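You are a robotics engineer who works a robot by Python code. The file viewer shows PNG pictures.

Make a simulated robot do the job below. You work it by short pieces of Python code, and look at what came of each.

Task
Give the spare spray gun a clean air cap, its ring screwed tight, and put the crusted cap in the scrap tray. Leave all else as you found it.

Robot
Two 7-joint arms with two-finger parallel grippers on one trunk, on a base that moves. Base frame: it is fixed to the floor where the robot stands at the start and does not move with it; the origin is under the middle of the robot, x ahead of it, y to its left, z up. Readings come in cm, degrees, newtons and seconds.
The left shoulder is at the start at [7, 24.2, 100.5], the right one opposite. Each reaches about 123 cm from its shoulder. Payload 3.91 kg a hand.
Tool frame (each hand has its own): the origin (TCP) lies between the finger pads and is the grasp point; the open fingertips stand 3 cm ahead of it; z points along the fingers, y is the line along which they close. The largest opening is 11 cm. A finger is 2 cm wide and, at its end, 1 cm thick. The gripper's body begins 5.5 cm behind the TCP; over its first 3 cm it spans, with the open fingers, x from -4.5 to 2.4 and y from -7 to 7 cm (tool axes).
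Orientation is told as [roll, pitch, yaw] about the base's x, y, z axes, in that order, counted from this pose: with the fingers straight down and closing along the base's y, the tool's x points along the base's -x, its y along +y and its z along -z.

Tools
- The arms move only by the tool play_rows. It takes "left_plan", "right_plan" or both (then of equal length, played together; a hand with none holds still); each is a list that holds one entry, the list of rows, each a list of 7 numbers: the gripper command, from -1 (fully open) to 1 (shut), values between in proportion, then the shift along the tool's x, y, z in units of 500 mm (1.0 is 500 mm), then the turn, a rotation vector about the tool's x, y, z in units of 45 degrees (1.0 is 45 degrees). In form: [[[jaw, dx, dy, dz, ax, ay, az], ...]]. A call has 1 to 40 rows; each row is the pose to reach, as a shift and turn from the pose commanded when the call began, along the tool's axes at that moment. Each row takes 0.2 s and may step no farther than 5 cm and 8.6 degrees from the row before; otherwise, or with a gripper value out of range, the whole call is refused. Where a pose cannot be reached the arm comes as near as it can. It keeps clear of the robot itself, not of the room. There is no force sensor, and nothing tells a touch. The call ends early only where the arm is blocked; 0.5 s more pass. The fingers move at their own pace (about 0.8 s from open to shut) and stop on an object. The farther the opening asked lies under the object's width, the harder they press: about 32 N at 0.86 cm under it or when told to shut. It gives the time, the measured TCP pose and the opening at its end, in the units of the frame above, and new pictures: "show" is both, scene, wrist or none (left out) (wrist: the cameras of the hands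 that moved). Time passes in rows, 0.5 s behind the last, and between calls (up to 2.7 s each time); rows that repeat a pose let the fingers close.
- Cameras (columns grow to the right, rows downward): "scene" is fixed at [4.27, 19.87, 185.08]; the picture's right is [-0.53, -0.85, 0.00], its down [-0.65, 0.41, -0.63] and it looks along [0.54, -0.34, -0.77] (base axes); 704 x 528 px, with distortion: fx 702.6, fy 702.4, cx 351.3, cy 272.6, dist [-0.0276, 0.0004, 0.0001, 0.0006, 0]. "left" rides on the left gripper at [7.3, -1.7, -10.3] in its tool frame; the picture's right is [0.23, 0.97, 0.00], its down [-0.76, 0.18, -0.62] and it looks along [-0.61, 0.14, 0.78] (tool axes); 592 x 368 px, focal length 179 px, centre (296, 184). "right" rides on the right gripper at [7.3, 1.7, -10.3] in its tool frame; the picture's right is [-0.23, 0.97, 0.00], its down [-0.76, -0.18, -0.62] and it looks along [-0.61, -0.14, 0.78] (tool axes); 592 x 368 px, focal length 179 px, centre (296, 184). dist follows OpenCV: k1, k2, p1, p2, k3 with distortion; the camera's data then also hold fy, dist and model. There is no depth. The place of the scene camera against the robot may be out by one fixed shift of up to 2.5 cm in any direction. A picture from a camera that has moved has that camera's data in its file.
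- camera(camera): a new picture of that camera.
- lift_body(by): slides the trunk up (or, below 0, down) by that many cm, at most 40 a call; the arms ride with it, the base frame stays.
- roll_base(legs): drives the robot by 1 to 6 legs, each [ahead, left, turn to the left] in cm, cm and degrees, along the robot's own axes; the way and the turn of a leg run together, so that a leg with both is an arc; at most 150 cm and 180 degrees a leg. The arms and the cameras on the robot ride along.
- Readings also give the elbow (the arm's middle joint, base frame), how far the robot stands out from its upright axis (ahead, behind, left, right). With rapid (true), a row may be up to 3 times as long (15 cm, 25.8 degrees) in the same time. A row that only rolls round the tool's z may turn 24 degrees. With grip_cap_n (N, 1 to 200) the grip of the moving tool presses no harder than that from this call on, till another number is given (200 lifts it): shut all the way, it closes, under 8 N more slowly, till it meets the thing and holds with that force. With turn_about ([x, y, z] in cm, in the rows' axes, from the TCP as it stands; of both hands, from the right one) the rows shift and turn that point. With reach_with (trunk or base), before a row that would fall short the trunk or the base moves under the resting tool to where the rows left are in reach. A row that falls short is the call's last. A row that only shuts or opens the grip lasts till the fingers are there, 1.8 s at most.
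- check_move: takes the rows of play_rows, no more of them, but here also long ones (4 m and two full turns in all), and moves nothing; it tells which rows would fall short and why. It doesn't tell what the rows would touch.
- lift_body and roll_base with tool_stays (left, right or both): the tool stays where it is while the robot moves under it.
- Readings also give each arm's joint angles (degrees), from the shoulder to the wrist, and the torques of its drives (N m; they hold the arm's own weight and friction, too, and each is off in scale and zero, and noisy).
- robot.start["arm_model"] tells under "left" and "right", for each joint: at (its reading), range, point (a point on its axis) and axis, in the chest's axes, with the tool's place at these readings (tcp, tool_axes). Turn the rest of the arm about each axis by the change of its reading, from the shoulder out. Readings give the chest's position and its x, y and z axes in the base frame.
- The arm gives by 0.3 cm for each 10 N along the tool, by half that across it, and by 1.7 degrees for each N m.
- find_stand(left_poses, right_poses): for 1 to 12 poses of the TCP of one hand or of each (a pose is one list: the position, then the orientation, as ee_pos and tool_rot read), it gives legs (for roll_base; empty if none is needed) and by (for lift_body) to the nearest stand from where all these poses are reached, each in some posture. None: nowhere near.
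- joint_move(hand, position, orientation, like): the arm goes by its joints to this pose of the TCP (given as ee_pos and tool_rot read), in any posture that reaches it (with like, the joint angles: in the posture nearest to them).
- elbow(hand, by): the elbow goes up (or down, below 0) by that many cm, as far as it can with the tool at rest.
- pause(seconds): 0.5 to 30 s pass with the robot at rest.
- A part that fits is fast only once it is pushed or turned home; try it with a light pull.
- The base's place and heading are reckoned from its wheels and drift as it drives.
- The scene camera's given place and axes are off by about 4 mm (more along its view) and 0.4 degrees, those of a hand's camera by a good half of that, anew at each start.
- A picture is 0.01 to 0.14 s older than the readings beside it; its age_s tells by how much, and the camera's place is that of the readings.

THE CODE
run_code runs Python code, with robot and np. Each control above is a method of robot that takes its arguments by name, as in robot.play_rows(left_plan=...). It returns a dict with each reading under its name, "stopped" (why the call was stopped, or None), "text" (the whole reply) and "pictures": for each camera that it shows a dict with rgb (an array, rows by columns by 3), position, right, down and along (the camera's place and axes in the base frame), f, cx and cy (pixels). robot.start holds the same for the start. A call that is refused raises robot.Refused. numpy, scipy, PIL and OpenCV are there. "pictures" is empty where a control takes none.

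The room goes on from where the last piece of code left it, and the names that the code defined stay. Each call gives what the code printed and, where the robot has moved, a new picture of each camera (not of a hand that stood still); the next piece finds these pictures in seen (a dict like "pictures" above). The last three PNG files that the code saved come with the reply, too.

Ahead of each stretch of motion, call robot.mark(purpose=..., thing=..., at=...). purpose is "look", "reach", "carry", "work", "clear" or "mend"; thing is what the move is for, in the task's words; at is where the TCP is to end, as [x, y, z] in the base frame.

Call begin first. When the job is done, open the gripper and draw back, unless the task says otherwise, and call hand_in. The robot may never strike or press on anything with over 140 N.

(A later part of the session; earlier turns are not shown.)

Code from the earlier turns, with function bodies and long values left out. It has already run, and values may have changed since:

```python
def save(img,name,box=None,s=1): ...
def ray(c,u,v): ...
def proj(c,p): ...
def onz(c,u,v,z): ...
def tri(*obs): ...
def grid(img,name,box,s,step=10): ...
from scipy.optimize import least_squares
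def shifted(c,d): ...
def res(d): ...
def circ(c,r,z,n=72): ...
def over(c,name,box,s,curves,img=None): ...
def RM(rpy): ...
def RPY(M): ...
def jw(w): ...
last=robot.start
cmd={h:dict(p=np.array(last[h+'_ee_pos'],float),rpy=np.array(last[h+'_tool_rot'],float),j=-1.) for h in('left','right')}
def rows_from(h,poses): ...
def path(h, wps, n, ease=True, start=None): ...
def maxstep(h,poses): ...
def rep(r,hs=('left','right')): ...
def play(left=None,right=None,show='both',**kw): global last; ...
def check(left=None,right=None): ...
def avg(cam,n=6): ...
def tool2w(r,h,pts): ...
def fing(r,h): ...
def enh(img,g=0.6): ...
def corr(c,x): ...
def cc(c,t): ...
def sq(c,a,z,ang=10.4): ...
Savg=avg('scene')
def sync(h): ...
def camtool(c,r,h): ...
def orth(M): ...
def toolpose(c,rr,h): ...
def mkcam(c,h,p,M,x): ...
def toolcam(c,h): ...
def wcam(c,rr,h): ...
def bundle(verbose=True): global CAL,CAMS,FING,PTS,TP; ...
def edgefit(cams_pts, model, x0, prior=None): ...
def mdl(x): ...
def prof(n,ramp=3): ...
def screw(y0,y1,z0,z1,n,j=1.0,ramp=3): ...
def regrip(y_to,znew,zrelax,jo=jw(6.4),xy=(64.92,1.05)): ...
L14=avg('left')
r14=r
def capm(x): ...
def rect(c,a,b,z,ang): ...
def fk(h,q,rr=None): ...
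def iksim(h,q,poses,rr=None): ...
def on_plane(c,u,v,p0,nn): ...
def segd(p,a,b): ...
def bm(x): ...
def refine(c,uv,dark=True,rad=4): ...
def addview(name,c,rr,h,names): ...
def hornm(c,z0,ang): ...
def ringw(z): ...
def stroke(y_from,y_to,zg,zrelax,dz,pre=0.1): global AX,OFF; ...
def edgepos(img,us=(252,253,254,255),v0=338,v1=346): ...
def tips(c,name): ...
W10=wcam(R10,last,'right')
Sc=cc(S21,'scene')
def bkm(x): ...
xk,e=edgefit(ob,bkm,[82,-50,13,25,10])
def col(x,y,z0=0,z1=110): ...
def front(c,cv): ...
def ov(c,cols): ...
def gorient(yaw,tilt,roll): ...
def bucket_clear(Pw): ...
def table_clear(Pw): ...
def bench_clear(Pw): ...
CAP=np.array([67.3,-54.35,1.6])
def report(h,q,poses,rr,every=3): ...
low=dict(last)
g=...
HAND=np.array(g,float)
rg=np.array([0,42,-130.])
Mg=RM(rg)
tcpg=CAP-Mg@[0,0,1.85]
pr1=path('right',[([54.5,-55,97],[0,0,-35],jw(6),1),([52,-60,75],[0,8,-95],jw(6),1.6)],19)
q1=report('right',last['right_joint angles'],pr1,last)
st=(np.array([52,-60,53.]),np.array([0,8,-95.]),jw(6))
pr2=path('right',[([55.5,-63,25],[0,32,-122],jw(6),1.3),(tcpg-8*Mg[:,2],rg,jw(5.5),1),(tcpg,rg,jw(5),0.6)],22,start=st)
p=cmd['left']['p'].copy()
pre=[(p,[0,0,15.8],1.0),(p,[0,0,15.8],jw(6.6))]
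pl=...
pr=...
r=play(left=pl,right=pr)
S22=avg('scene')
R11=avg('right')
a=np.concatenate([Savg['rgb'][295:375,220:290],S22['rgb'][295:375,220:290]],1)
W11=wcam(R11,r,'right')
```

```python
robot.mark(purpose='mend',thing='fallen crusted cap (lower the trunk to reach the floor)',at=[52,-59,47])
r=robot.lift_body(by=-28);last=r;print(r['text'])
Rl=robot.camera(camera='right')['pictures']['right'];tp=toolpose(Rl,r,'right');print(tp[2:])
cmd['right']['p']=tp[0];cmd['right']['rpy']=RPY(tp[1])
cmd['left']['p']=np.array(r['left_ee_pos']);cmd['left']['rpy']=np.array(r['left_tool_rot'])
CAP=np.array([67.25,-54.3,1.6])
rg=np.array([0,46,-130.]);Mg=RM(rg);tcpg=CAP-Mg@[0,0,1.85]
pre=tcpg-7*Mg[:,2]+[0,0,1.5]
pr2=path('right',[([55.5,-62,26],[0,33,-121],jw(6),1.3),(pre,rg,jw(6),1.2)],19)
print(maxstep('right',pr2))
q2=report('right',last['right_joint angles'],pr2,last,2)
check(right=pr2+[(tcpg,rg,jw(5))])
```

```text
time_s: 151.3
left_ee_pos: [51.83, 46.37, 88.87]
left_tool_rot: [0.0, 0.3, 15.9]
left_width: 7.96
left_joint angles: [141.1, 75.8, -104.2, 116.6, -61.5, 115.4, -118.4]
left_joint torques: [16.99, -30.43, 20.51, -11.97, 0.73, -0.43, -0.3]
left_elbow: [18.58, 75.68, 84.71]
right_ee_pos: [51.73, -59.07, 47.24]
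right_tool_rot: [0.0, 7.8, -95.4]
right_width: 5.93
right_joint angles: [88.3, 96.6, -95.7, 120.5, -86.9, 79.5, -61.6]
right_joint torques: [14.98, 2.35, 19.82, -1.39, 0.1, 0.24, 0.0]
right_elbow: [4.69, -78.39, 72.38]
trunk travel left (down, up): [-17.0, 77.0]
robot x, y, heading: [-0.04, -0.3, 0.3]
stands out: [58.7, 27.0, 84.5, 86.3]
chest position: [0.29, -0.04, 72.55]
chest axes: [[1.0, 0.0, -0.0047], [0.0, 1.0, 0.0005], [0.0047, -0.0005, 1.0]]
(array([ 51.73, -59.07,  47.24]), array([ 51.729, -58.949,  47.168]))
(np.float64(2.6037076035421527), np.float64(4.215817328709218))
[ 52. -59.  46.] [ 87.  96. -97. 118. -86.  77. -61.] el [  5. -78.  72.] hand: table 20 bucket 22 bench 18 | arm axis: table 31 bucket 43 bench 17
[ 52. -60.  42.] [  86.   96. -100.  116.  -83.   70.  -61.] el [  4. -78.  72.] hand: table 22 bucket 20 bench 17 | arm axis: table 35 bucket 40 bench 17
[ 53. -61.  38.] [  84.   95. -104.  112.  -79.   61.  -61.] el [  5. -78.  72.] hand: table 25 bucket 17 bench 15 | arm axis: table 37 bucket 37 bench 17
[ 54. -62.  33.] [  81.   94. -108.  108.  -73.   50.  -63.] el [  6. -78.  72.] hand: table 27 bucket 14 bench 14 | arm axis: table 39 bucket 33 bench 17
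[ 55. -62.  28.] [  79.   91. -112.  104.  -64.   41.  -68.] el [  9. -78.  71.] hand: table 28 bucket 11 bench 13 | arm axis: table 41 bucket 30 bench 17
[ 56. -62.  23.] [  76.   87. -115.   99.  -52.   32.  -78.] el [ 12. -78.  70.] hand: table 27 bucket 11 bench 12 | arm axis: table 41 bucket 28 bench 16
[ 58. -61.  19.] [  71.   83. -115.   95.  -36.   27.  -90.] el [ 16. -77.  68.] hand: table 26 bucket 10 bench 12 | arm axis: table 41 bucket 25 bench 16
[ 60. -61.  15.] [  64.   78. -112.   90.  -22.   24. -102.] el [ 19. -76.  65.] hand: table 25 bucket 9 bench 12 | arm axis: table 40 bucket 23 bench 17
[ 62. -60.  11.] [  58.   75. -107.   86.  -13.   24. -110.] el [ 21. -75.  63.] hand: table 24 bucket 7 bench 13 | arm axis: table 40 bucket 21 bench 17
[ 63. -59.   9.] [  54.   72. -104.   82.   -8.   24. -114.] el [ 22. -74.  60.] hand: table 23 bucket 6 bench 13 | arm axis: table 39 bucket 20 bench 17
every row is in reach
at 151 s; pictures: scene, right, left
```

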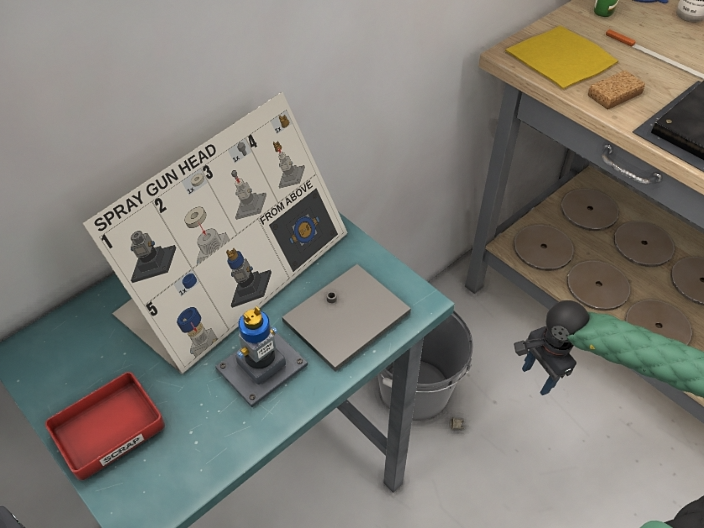

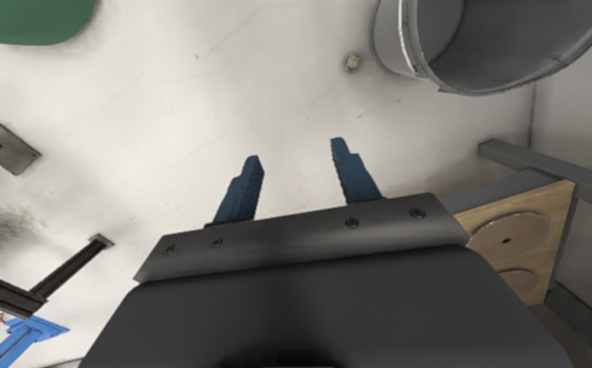

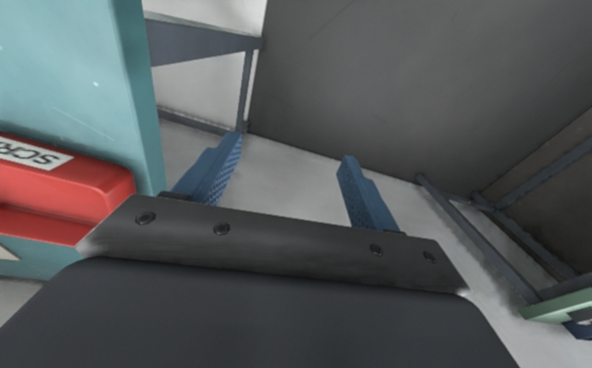

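```python
R12=avg('right');W12=wcam(R12,last,'right')
robot.mark(purpose='mend',thing='fallen crusted cap',at=[float(v) for v in pre])
r=play(right=pr2)
R13=avg('right');rR13=r;W13=wcam(R13,r,'right');print(toolpose(R13,r,'right')[2:])
def lying(c,yaw,dip=8):
    a=-np.array([np.cos(np.radians(yaw))*np.cos(np.radians(dip)),np.sin(np.radians(yaw))*np.cos(np.radians(dip)),np.sin(np.radians(dip))])
    b=np.array([-np.sin(np.radians(yaw)),np.cos(np.radians(yaw)),0]);n=np.cross(a,b);t=np.linspace(0,2*np.pi,49)[:,None]
    return [np.array(c)+a*s+rr*(b*np.cos(t)+n*np.sin(t)) for s,rr in((-1.7,1.72),(-1.4,1.72),(0.55,1.42))]+[np.array([np.array(c)+a*1.7+b*1.12,np.array(c)+a*1.7-b*1.12])]
uv=proj(W13,CAP);print(uv);u,v=int(uv[0]),int(uv[1])
over(W13,'a.png',(u-35,v-35,u+35,v+35),13,lying(CAP,50))
grid(R13['rgb'],'b.png',(u-35,v-35,u+35,v+35),13,5)
over(W13,'c.png',(150,0,592,260),3,bkm(xk))
```

```text
t 155.6 stopped None
right pos [63.26, -58.9, 9.14] rot [0.1, 46.1, -129.7] w 5.93 | cmd [ 63.158 -59.177   9.248] [   0.   46. -130.]
   q [55.5, 73.3, -105.3, 84.4, -8.0, 23.7, -115.0] tau [26.94, 25.31, 15.87, -1.81, 0.11, 0.86, -0.07] elbow [22.18, -74.94, 60.51]
(array([ 63.26, -58.9 ,   9.14]), array([ 63.26 , -58.985,   9.024]))
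[298.125 136.19 ]
at 156 s; pictures: scene, right, a.png, b.png, c.png
```

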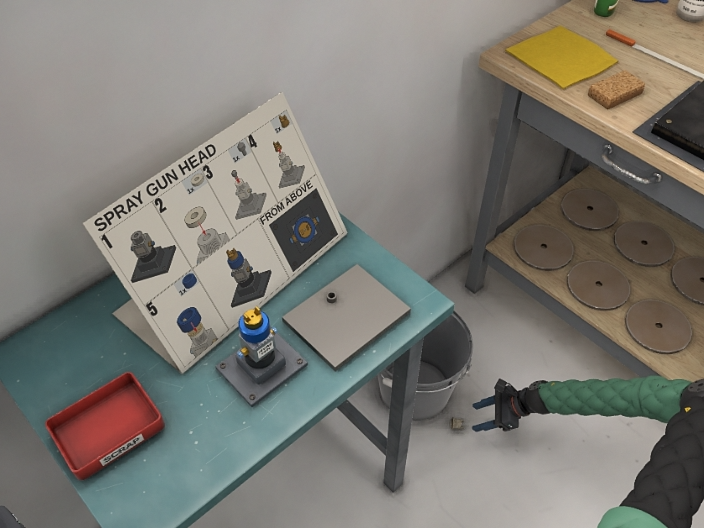

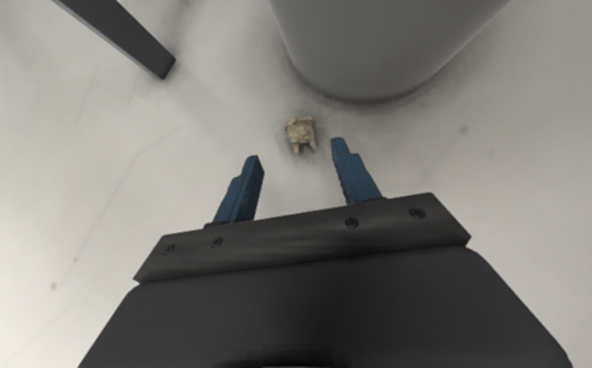

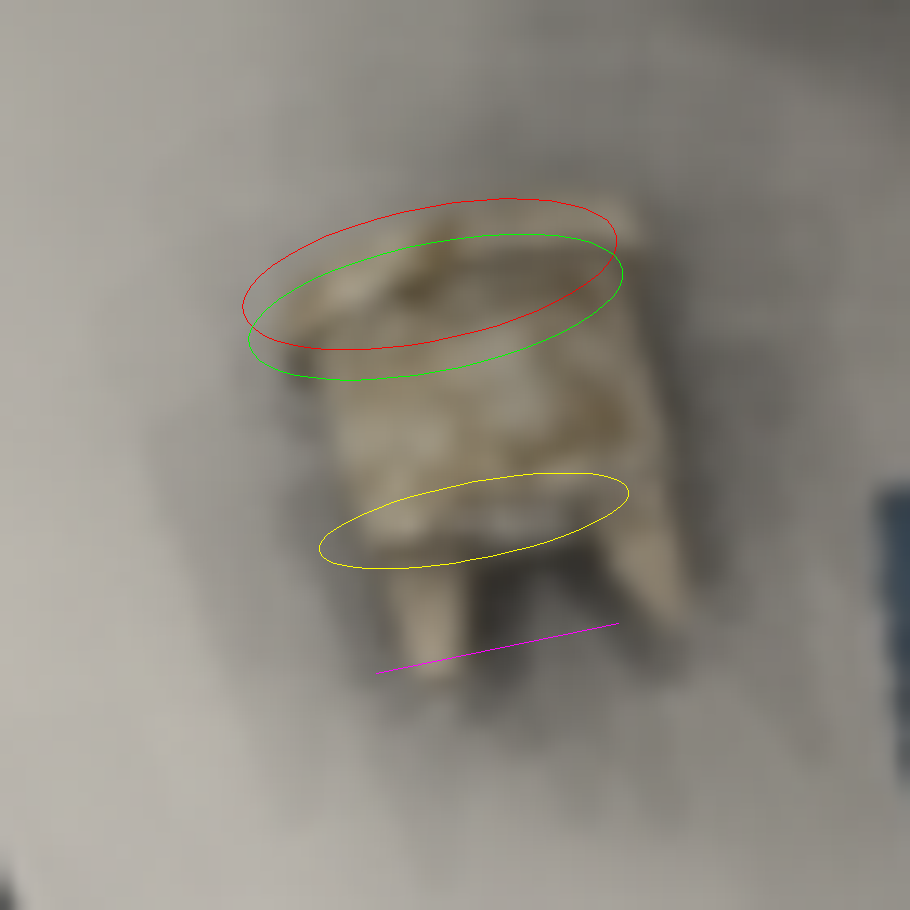

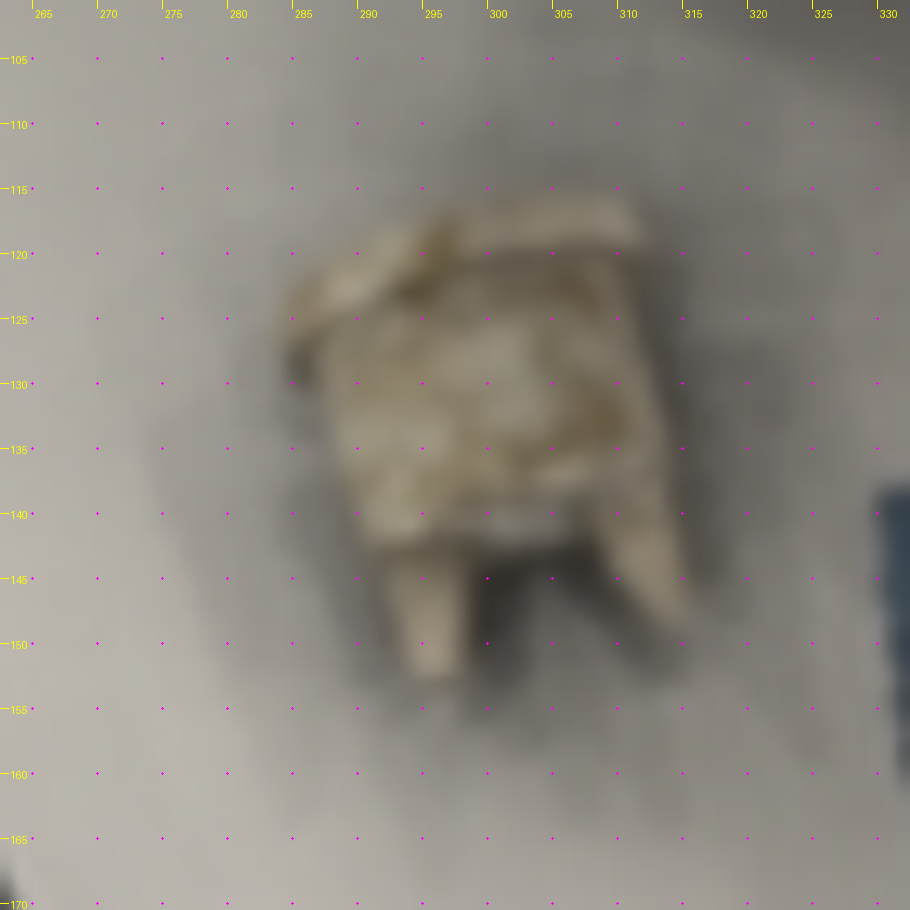

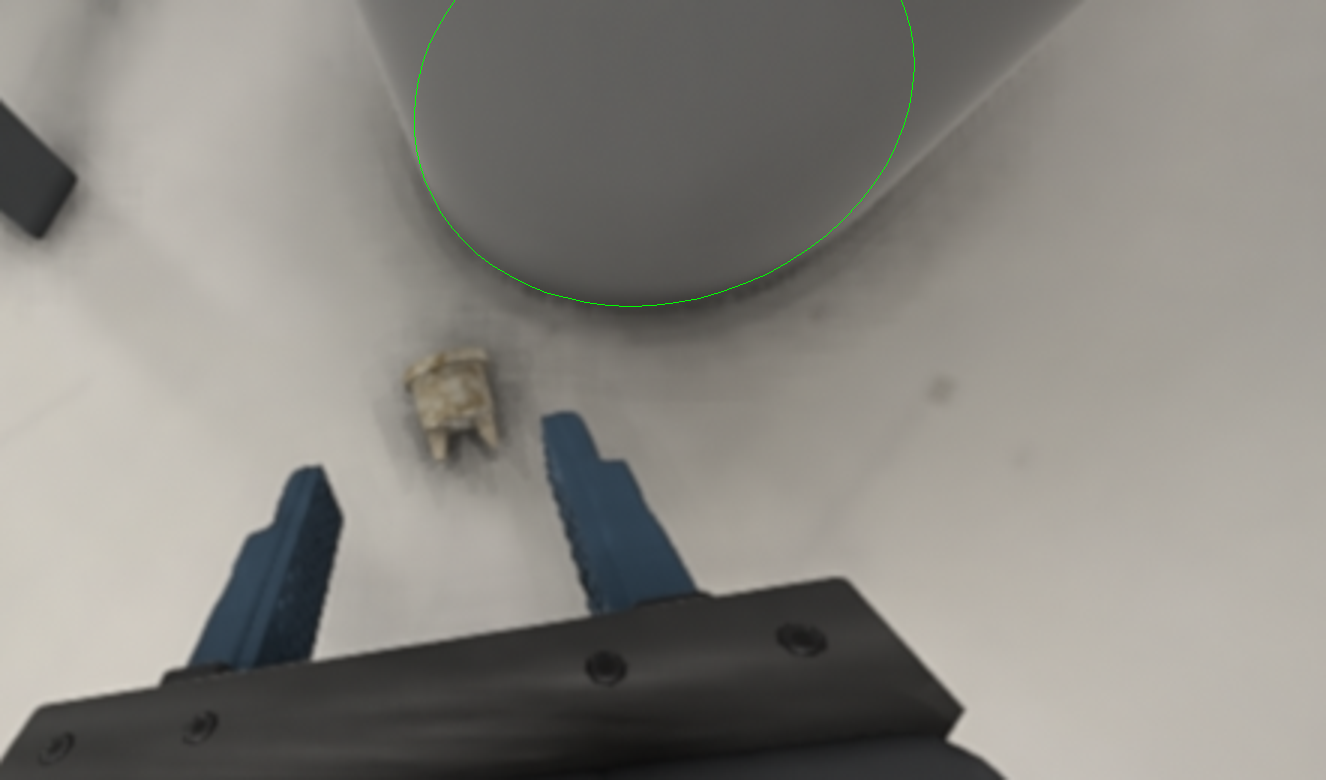

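```python
def capkp(x):
    c,yaw,roll=x[:3],x[3],x[4];dip=8
    a=-np.array([np.cos(np.radians(yaw))*np.cos(np.radians(dip)),np.sin(np.radians(yaw))*np.cos(np.radians(dip)),np.sin(np.radians(dip))])
    b=np.array([-np.sin(np.radians(yaw)),np.cos(np.radians(yaw)),0]);n=np.cross(a,b);hb=b*np.cos(roll)+n*np.sin(roll)
    return np.array([c+1.7*a+1.12*hb,c+1.7*a-1.12*hb,c-1.55*a+1.72*b,c-1.55*a-1.72*b,c+.45*a+1.42*b,c+.45*a-1.42*b])
o13=np.array([(296,152.3),(314.3,148.3),(283.7,125.5),(311.8,118.5),(290.5,142),(313.7,137.5)])
def f(x): return np.r_[(proj(W13,capkp(x))-o13).ravel()/0.6,(proj(Sc,x[:3])-[457.3,423.2])/1.0,(x[2]-1.5)/0.15,x[4]/0.5]
o=least_squares(f,np.r_[CAP,50,0]);xc=o.x;print(xc,o.fun)
over(W13,'a.png',(u-35,v-35,u+35,v+35),10,lying(xc[:3],xc[3]))
yw=xc[3];d=np.array([np.cos(np.radians(yw)),np.sin(np.radians(yw)),0])
cpt=np.r_[(xc[:3]-0.3*d)[:2],1.7]
rg=np.array([0,46,yw-180]);Mg=RM(rg);tcpg=cpt-Mg@[0,0,1.85];Pw=tcpg+HAND@Mg.T
print(tcpg,rg,'bucket',bucket_clear(Pw),np.sort(Pw[:,2])[:6])
over(W12,'b.png',(330,0,592,130),5,bkm(xk)+[circ(xk[:2],15,21)]+[np.array([p_]) for p_ in Pw[34:42]])
```

```text
[ 67.519 -54.545   1.578  52.495  -0.058] [-1.527 -0.508 -1.    -1.242  1.025  2.042  1.364  0.885 -0.164  0.739
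  0.274 -1.869  0.203 -0.285  0.517 -0.116]
[ 66.527 -55.838   2.985] [   0.      46.    -127.505] bucket 2.3023258234133426 [0.274 0.274 1.598 1.598 2.323 2.323]
at 156 s; pictures: a.png, b.png
```

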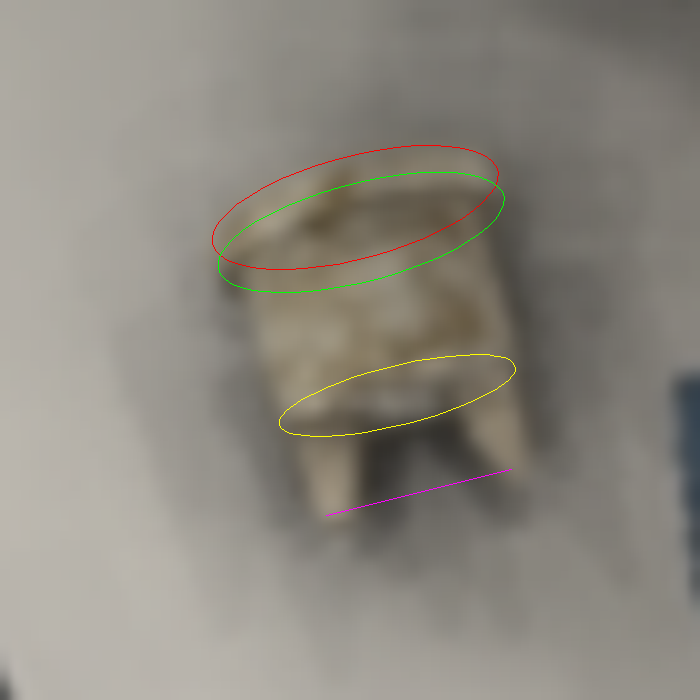

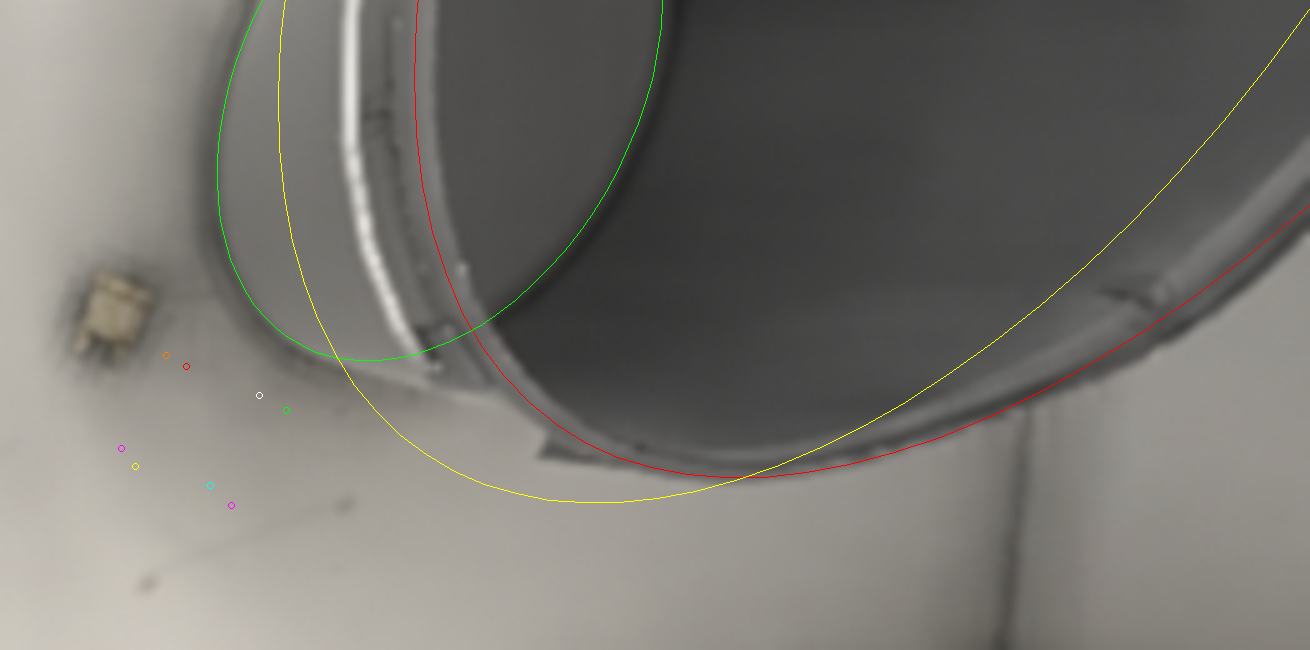

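```python
tp=toolpose(R13,rR13,'right');cmd['right']['p']=tp[0];cmd['right']['rpy']=RPY(tp[1])
ps=path('right',[(tcpg-3*Mg[:,2]+[0,0,0.6],rg,jw(5.4),1),(tcpg,rg,jw(5.0),1.1)],9)
check(right=ps)
robot.mark(purpose='mend',thing='fallen crusted cap',at=[float(v) for v in tcpg])
r=play(right=ps)
R14=avg('right');rR14=r;W14=wcam(R14,r,'right');tp=toolpose(R14,r,'right');print(tp[2:])
over(W14,'a.png',(236,110,356,215),9,lying(xc[:3],xc[3])+fing(r,'right'))
save(avg('scene')['rgb'],'b.png',(400,350,540,460),8)
```

```text
every row is in reach
t 158.5 stopped None
right pos [66.44, -55.78, 3.05] rot [-0.2, 46.1, -127.5] w 5.01 | cmd [ 66.527 -55.838   2.985] [   0.      46.    -127.505]
   q [50.7, 65.3, -102.0, 75.7, -6.9, 25.8, -117.8] tau [29.49, 27.55, 14.61, -1.79, 0.3, 0.8, -0.05] elbow [26.31, -71.7, 55.53]
(array([ 66.44, -55.78,   3.05]), array([ 66.479, -56.028,   3.033]))
at 159 s; pictures: scene, right, a.png, b.png
```

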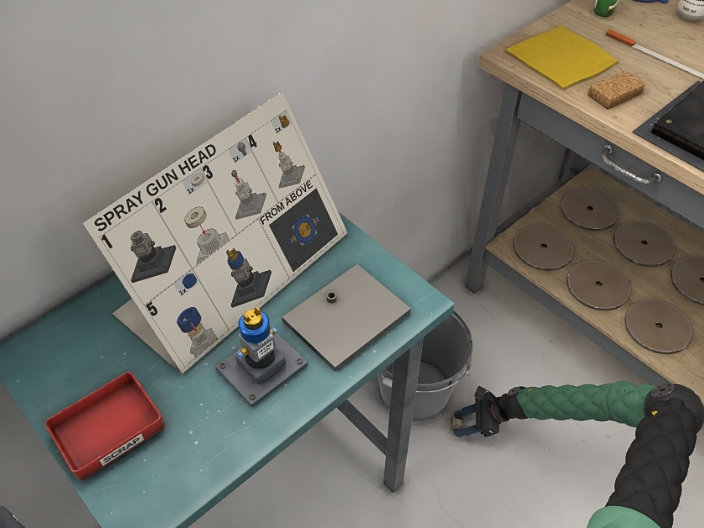

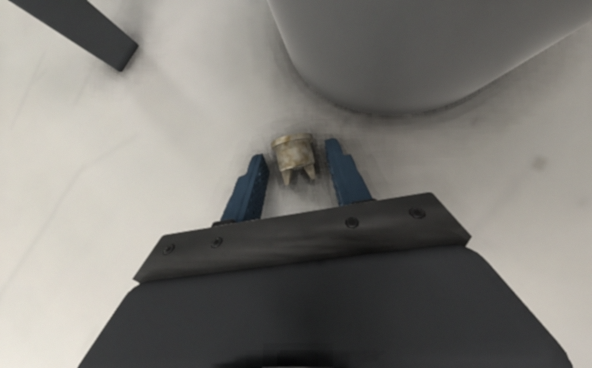

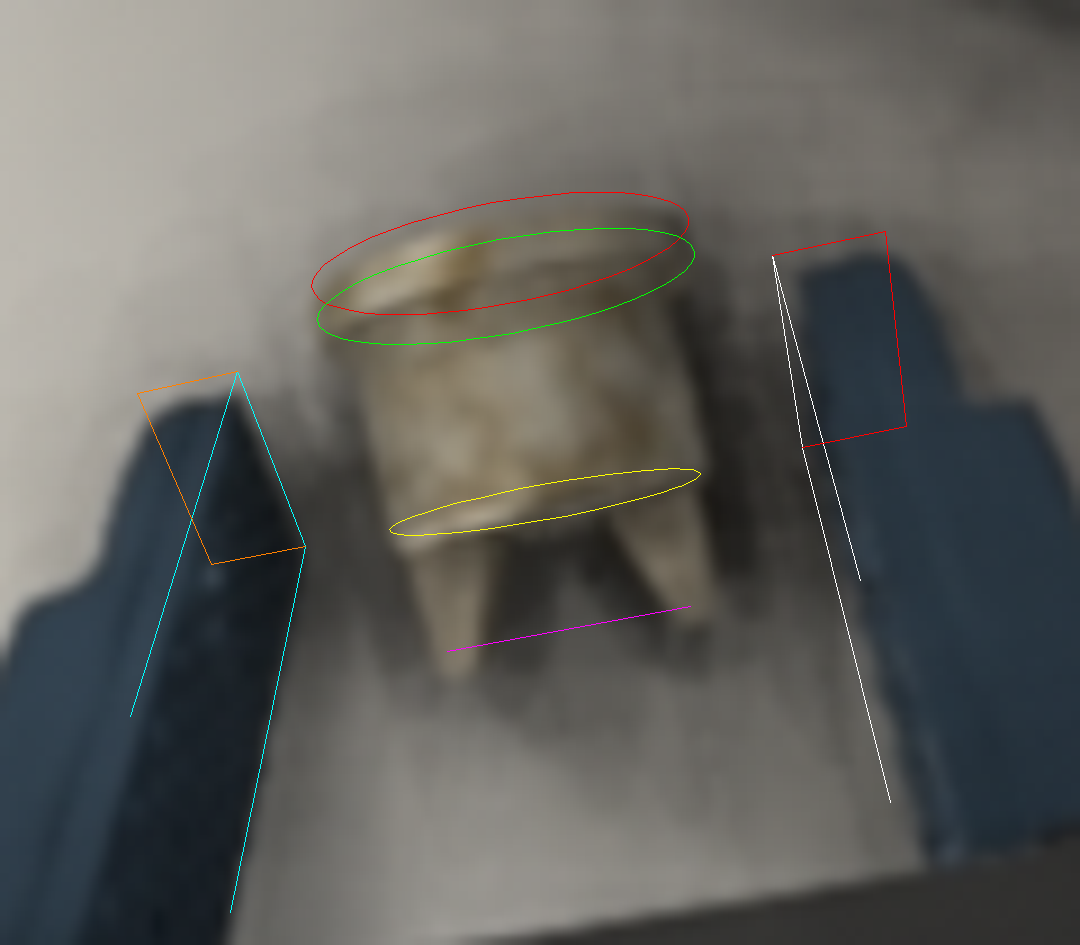

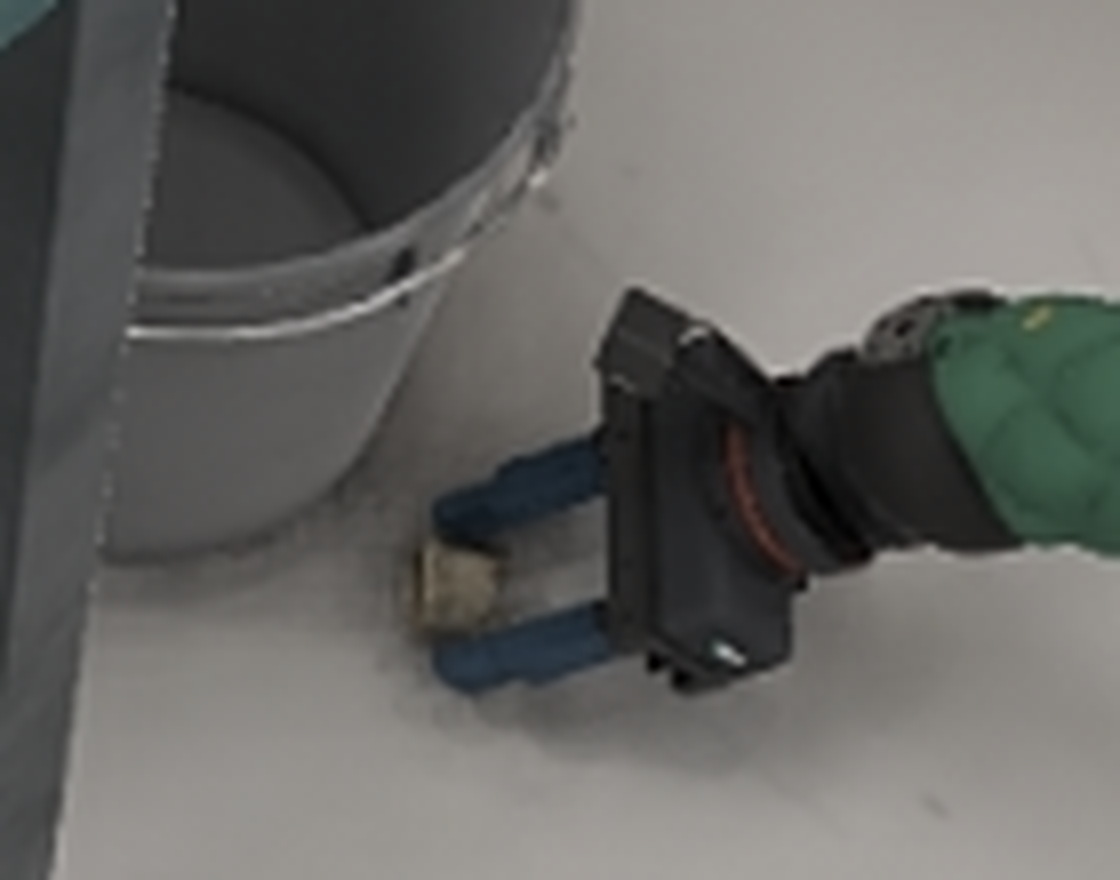

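```python
p=cmd['right']['p'].copy()
pre_=[(p,rg,1.0),(p,rg,1.0)]
ps=pre_+path('right',[(p-2*Mg[:,2]+[0,0,1.5],rg,1.0,1),(p-7*Mg[:,2]+[0,0,2],rg,1.0,1)],7,start=pre_[-1])
robot.mark(purpose='mend',thing='fallen crusted cap (pick it up)',at=[float(v) for v in ps[-1][0]])
r=play(right=ps,grip_cap_n=14)
R15=avg('right');rR15=r;tp=toolpose(R15,r,'right');print(tp[2:])
grid(enh(R15['rgb'],0.8),'a.png',(246,115,346,205),10)
```

```text
t 162.2 stopped None
right pos [63.38, -60.05, 10.04] rot [0.1, 46.2, -127.2] w 2.82 | cmd [ 63.461 -59.833   9.848] [   0.      46.    -127.505]
   q [55.9, 73.4, -104.9, 83.0, -10.8, 27.0, -114.1] tau [26.9, 25.45, 15.41, -2.09, 0.25, 0.9, -0.04] elbow [21.96, -75.19, 61.19]
(array([ 63.38, -60.05,  10.04]), array([ 63.456, -59.926,   9.939]))
at 162 s; pictures: scene, right, a.png
```

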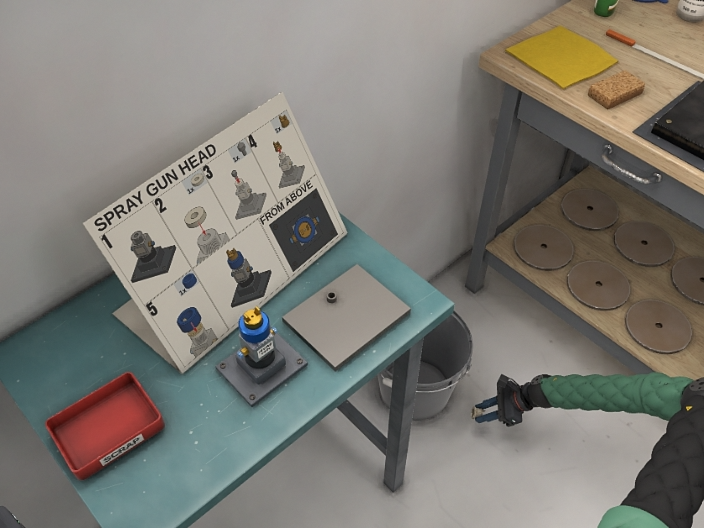

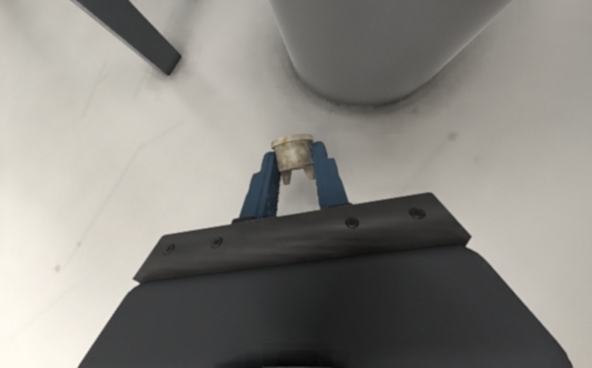

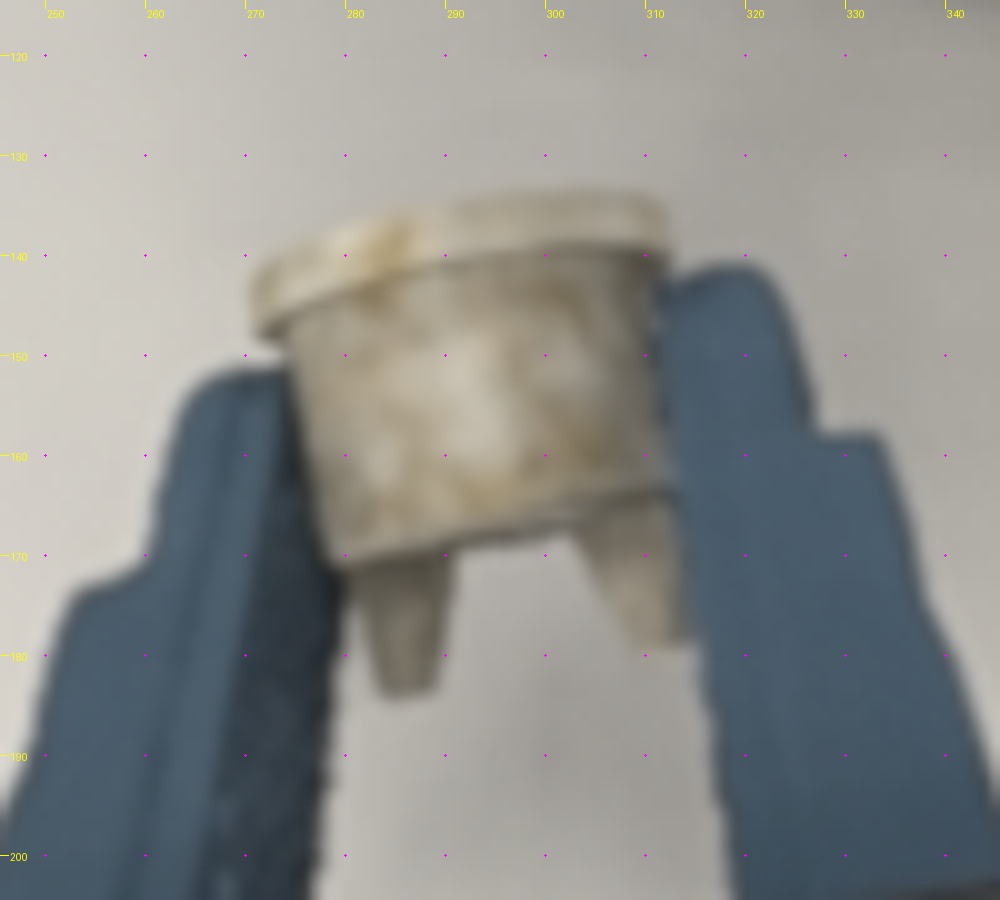

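```python
p=tp[0];M=tp[1]
capT=np.array([[1.38+1.72*0.615*np.cos(t),1.72*np.sin(t),2.93-1.72*0.79*np.cos(t)] for t in np.linspace(0,6.28,12)])
Hc=np.r_[HAND[:42],capT,[[x_,y_,z_] for x_ in(-1,1) for y_ in(-3.2,3.2) for z_ in(-3,2.9)]]
cl=[bucket_clear(p+[0,0,dz]+Hc@M.T) for dz in range(0,30,2)];print(np.round(cl,1))
pts=fk('right',last['right_joint angles'])[2]
print([round(table_clear(np.linspace(pts[3],pts[5],15)+[0,0,dz]),1) for dz in(0,14,28)],[round(bench_clear(np.linspace(pts[3],pts[5],15)+[0,0,dz]),1) for dz in(0,14,28)])
if min(cl)>1.8:
    robot.mark(purpose='carry',thing='crusted cap to the scrap tray (raise the trunk)',at=[63.4,-60,38])
    r=robot.lift_body(by=28);last=r;rep(r);print(r['trunk travel left (down, up)'],r['chest position'])
    R16=avg('right');rR16=r;tp=toolpose(R16,r,'right');print(tp[2:])
    save(np.concatenate([R15['rgb'][115:205,246:346],R16['rgb'][115:205,246:346]],1),'a.png',None,7)
```

```text
[6.2 5.9 5.6 6.  4.7 3.9 3.6 3.4 3.1 2.8 4.6 5.6 6.7 8.2 9.8]
[np.float64(39.7), np.float64(39.7), np.float64(39.7)] [np.float64(16.3), np.float64(16.3), np.float64(16.3)]
t 166.3 stopped None
left pos [51.88, 46.23, 116.82] rot [0.0, 0.3, 15.9] w 7.96 | cmd [51.83 46.37 88.87] [ 0.   0.3 15.9]
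   q [141.2, 75.9, -103.9, 116.7, -61.3, 115.7, -118.2] tau [18.38, -30.38, 19.68, -12.21, 0.99, -0.29, -0.23] elbow [18.39, 75.6, 112.89]
right pos [63.42, -59.98, 37.91] rot [0.0, 46.2, -127.3] w 2.82 | cmd [ 63.461 -59.833   9.848] [   0.      46.    -127.505]
   q [57.2, 73.5, -106.6, 83.3, -9.7, 26.8, -114.8] tau [27.1, 25.83, 15.31, -1.05, 0.18, 0.89, -0.08] elbow [21.99, -75.2, 89.16]
[-45.0, 49.0] [0.6, -0.04, 100.3]
(array([ 63.42, -59.98,  37.91]), array([ 63.512, -59.944,  37.94 ]))
at 166 s; pictures: scene, right, left, a.png
```

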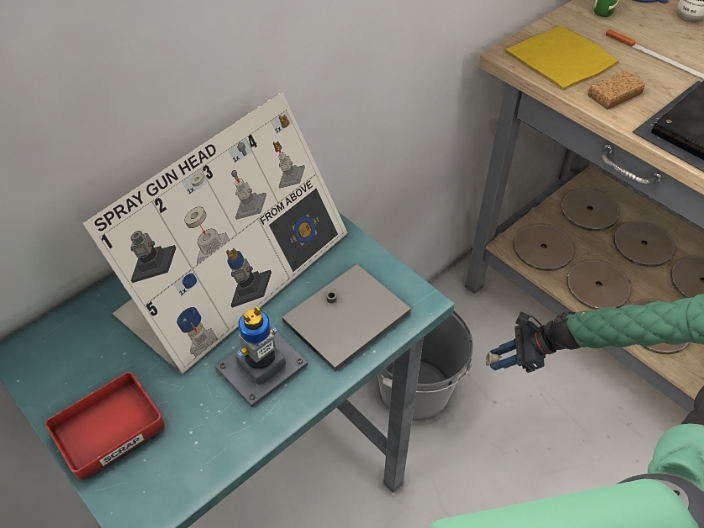

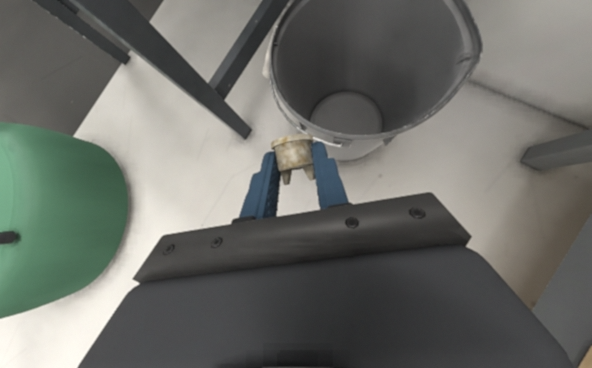

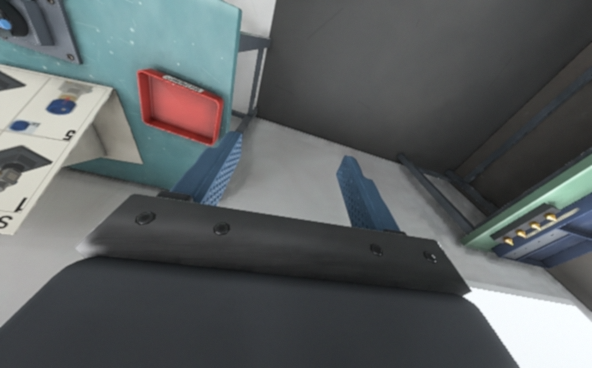

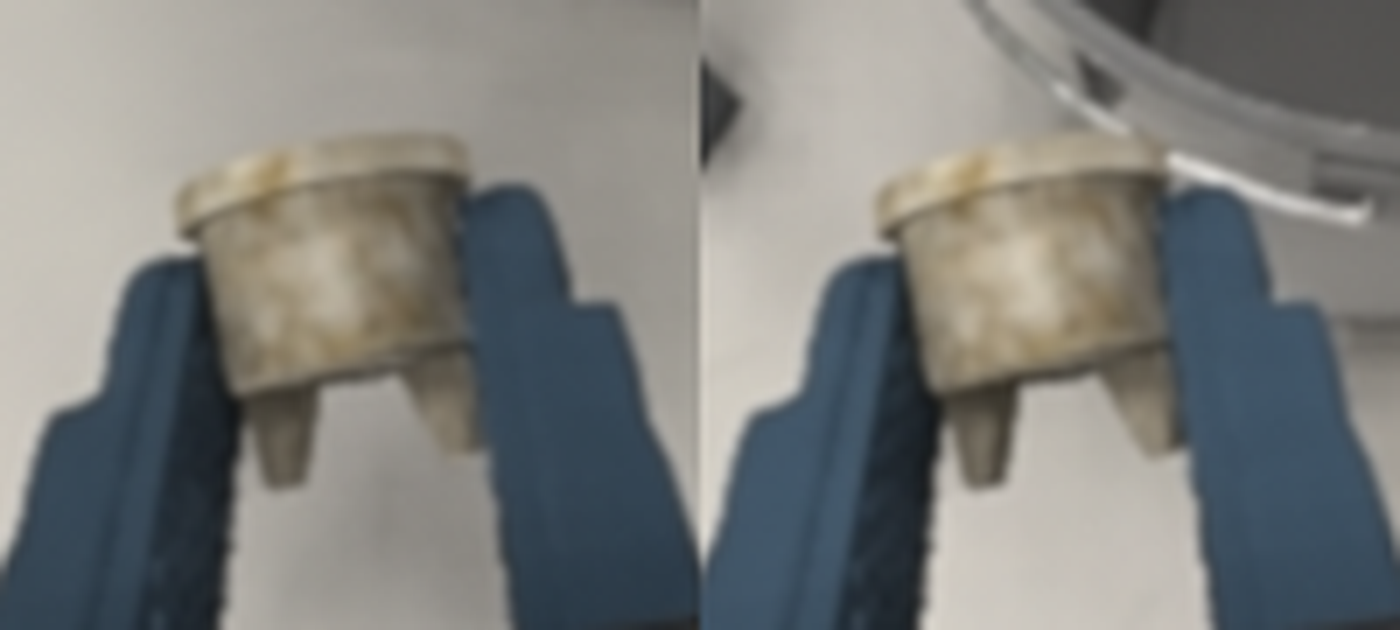

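```python
S23=avg('scene');Sc=cc(S23,'scene');Lw=wcam(avg('left'),last,'left')
def tm(x): return [rect(x[:2],x[3],x[4],87.15,x[2])]
ob=[(Sc,0,[(60,413),(115,381),(140,386),(158,412),(150,425),(90,468),(68,461),(52,433)])]
xt,e=edgefit(ob,tm,[67.3,27.2,6,5.5,7.5],prior=lambda x:[(x[3]-5.45)/.05,(x[4]-7.45)/.05]);print(xt,e)
over(Sc,'a.png',(30,350,190,490),5,tm(xt)+[rect([67.2,25.4],5.45,7.45,87.15,10.4)])
over(Lw,'b.png',(120,50,250,160),6,tm(xt))
cmd['right']['p']=tp[0];cmd['right']['rpy']=RPY(tp[1])
cmd['left']['p']=np.array(last['left_ee_pos']);cmd['left']['rpy']=np.array(last['left_tool_rot'])
TT=np.array([xt[0]+0.6,xt[1]-0.8])
ps=path('right',[([57,-59,58],[0,25,-112],1.0,24),([54,-56.5,82],[0,6,-80],1.0,24),([56,-46,102],[0,0,-45],1.0,24),([61,-15,107.5],[0,0,-10],1.0,30),([65,12,106],[0,0,4],1.0,26),([*TT,98],[0,0,7],1.0,22)],40)
print(maxstep('right',ps))
q=report('right',last['right_joint angles'],ps+[([*TT,93],[0,0,7],1.0),([*TT,88.7],[0,0,7],1.0)],last,3)
pts=fk('right',q)[2];print(segd(np.array([64.9,1,99.6]),pts[4],pts[5]))
check(right=ps)
```

```text
[67.281 26.854  7.363  5.451  7.388] [ 0.804 -0.792 -0.56  -1.316 -1.48   1.461 -0.463 -1.262  0.02  -1.245]
(np.float64(5.505253500451309), np.float64(7.14029259107947))
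[ 63. -60.  39.] [  61.   74. -110.   84.  -14.   27. -110.] el [ 22. -75.  91.] hand: table 24 bucket 11 bench 12 | arm axis: table 40 bucket 33 bench 16
[ 60. -60.  46.] [  78.   79. -123.   93.  -38.   27.  -89.] el [ 19. -77.  96.] hand: table 24 bucket 18 bench 13 | arm axis: table 38 bucket 40 bench 17
[ 58. -59.  54.] [  93.   86. -128.  103.  -65.   39.  -67.] el [ 14. -78.  99.] hand: table 22 bucket 26 bench 15 | arm axis: table 34 bucket 48 bench 17
[ 56. -59.  64.] [ 101.   91. -122.  111.  -80.   60.  -61.] el [  9. -78.  99.] hand: table 18 bucket 36 bench 17 | arm axis: table 30 bucket 58 bench 18
[ 54. -57.  77.] [ 109.   93. -113.  118.  -85.   83.  -68.] el [  8. -78.  99.] hand: table 15 bucket 49 bench 20 | arm axis: table 29 bucket 71 bench 99
[ 54. -54.  90.] [ 116.   89. -106.  121.  -81.   98.  -80.] el [ 11. -78. 102.] hand: table 18 bucket 61 bench 31 | arm axis: table 33 bucket 84 bench 99
[ 56. -47. 101.] [ 121.   80. -100.  121.  -74.  105.  -90.] el [ 18. -77. 107.] hand: table 17 bucket 72 bench 99 | arm axis: table 39 bucket 93 bench 99
[ 58. -35. 105.] [121.  68. -98. 121. -68. 102. -96.] el [ 27. -73. 113.] hand: table 18 bucket 77 bench 99 | arm axis: table 39 bucket 95 bench 99
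[ 60. -19. 107.] [120.  51. -95. 118. -65.  97. -99.] el [ 39. -64. 119.] hand: table 20 bucket 81 bench 99 | arm axis: table 40 bucket 95 bench 99
[ 62.  -5. 107.] [ 118.   36.  -94.  112.  -64.   93. -100.] el [ 48. -52. 122.] hand: table 20 bucket 84 bench 99 | arm axis: table 40 bucket 95 bench 99
[ 64.   8. 106.] [ 116.   22.  -93.  103.  -65.   91. -102.] el [ 53. -41. 123.] hand: table 19 bucket 89 bench 99 | arm axis: table 37 bucket 95 bench 99
[ 66.  17. 105.] [ 114.   13.  -93.   96.  -66.   90. -103.] el [ 56. -32. 122.] hand: table 18 bucket 91 bench 99 | arm axis: table 36 bucket 95 bench 99
[ 67.  23. 101.] [ 112.    7.  -95.   90.  -68.   88. -104.] el [ 57. -27. 121.] hand: table 14 bucket 92 bench 99 | arm axis: table 34 bucket 94 bench 99
[68. 26. 98.] [ 110.    3.  -96.   87.  -70.   86. -105.] el [ 58. -23. 119.] hand: table 11 bucket 92 bench 99 | arm axis: table 32 bucket 93 bench 99
[68. 26. 89.] [ 105.    3. -100.   89.  -74.   81. -103.] el [ 59. -23. 114.] hand: table 2 bucket 85 bench 99 | arm axis: table 24 bucket 90 bench 99
11.872125800072185
every row is in reach
at 166 s; pictures: scene, a.png, b.png
```

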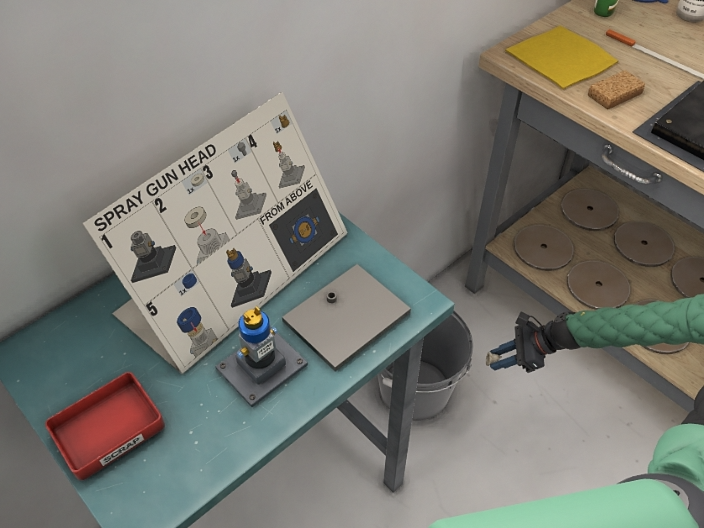

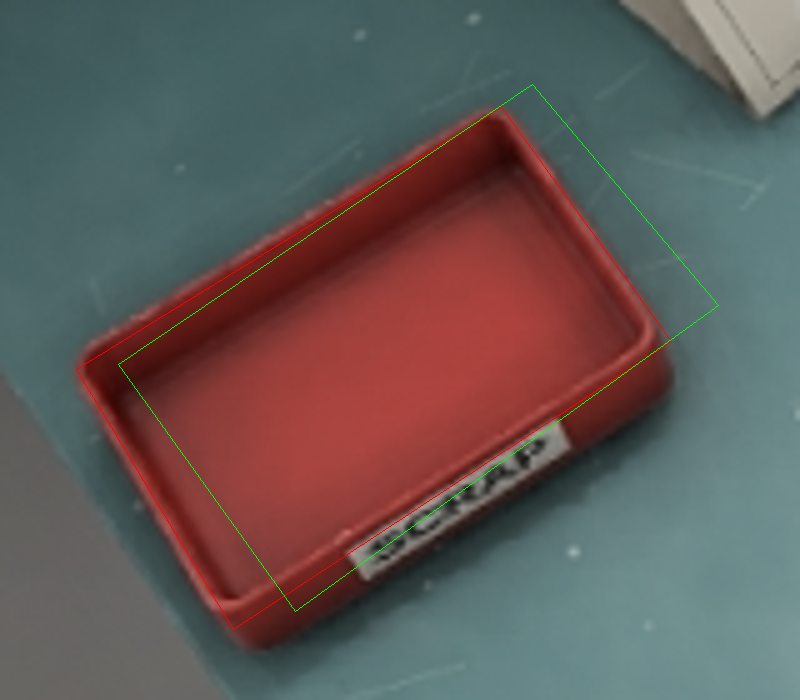

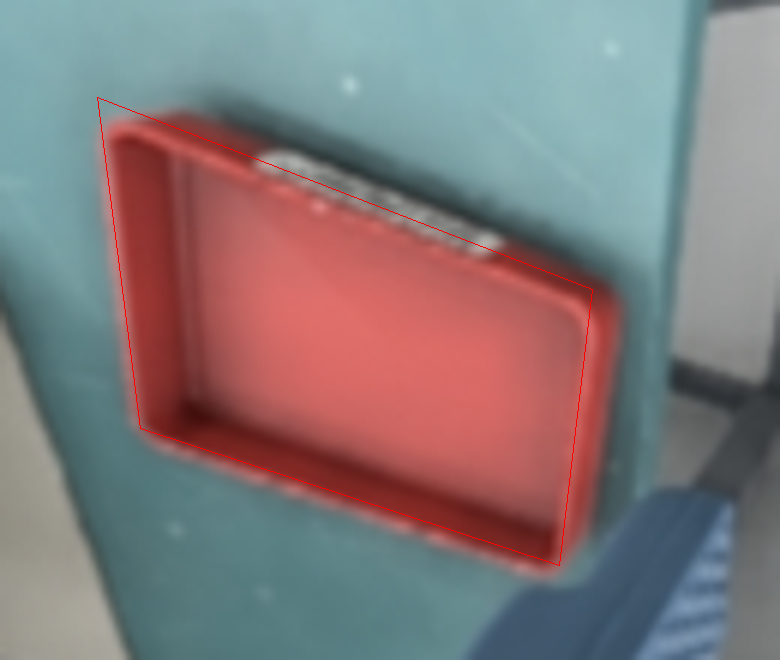

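```python
TT=np.array([68.0,26.2])
fine=path('right',[([57,-59,58],[0,25,-112],1.0,24),([54,-56.5,82],[0,6,-80],1.0,24),([56,-46,102],[0,0,-45],1.0,24),([61,-15,107.5],[0,0,-10],1.0,30),([65,12,106],[0,0,4],1.0,26),([*TT,98],[0,0,7],1.0,22)],800,ease=False)
X=np.array([np.r_[cmd['right']['p'],cmd['right']['rpy']]]+[np.r_[a,b] for a,b,_ in fine])
sarc=np.r_[0,np.cumsum(np.linalg.norm(np.diff(X[:,:3],axis=0),axis=1))];print(sarc[-1])
ps=[]
for u_ in prof(40,4):
    xx=np.array([np.interp(u_*sarc[-1],sarc,X[:,k]) for k in range(6)]);ps.append((xx[:3],xx[3:],1.0))
print(maxstep('right',ps));check(right=ps)
robot.mark(purpose='carry',thing='crusted cap to the scrap tray',at=[68.0,26.2,98])
r=play(right=ps)
R17=avg('right');rR17=r;tp=toolpose(R17,r,'right');print(tp[2:])
save(np.concatenate([R15['rgb'][115:205,246:346],R17['rgb'][115:205,246:346]],1),'a.png',None,6)
W17=wcam(R17,r,'right')
over(W17,'b.png',(180,40,420,220),5,[rect([67.55,26.9],5.25,7.45,87.15,7),np.array([[67.0,26.1,84.25]])])
```

```text
145.08530720071508
(np.float64(3.9212003731254623), np.float64(6.871422384262178))
every row is in reach
t 175.2 stopped None
right pos [68.24, 26.39, 98.02] rot [0.2, 0.3, 7.1] w 2.82 | cmd [68.  26.2 98. ] [0. 0. 7.]
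   q [107.4, 3.2, -91.6, 87.7, -72.8, 89.7, -102.9] tau [50.8, 6.58, 21.35, -7.59, 0.12, 0.45, -0.08] elbow [58.85, -23.42, 116.66]
(array([68.24, 26.39, 98.02]), array([68.129, 26.412, 97.883]))
at 175 s; pictures: scene, right, a.png, b.png
```

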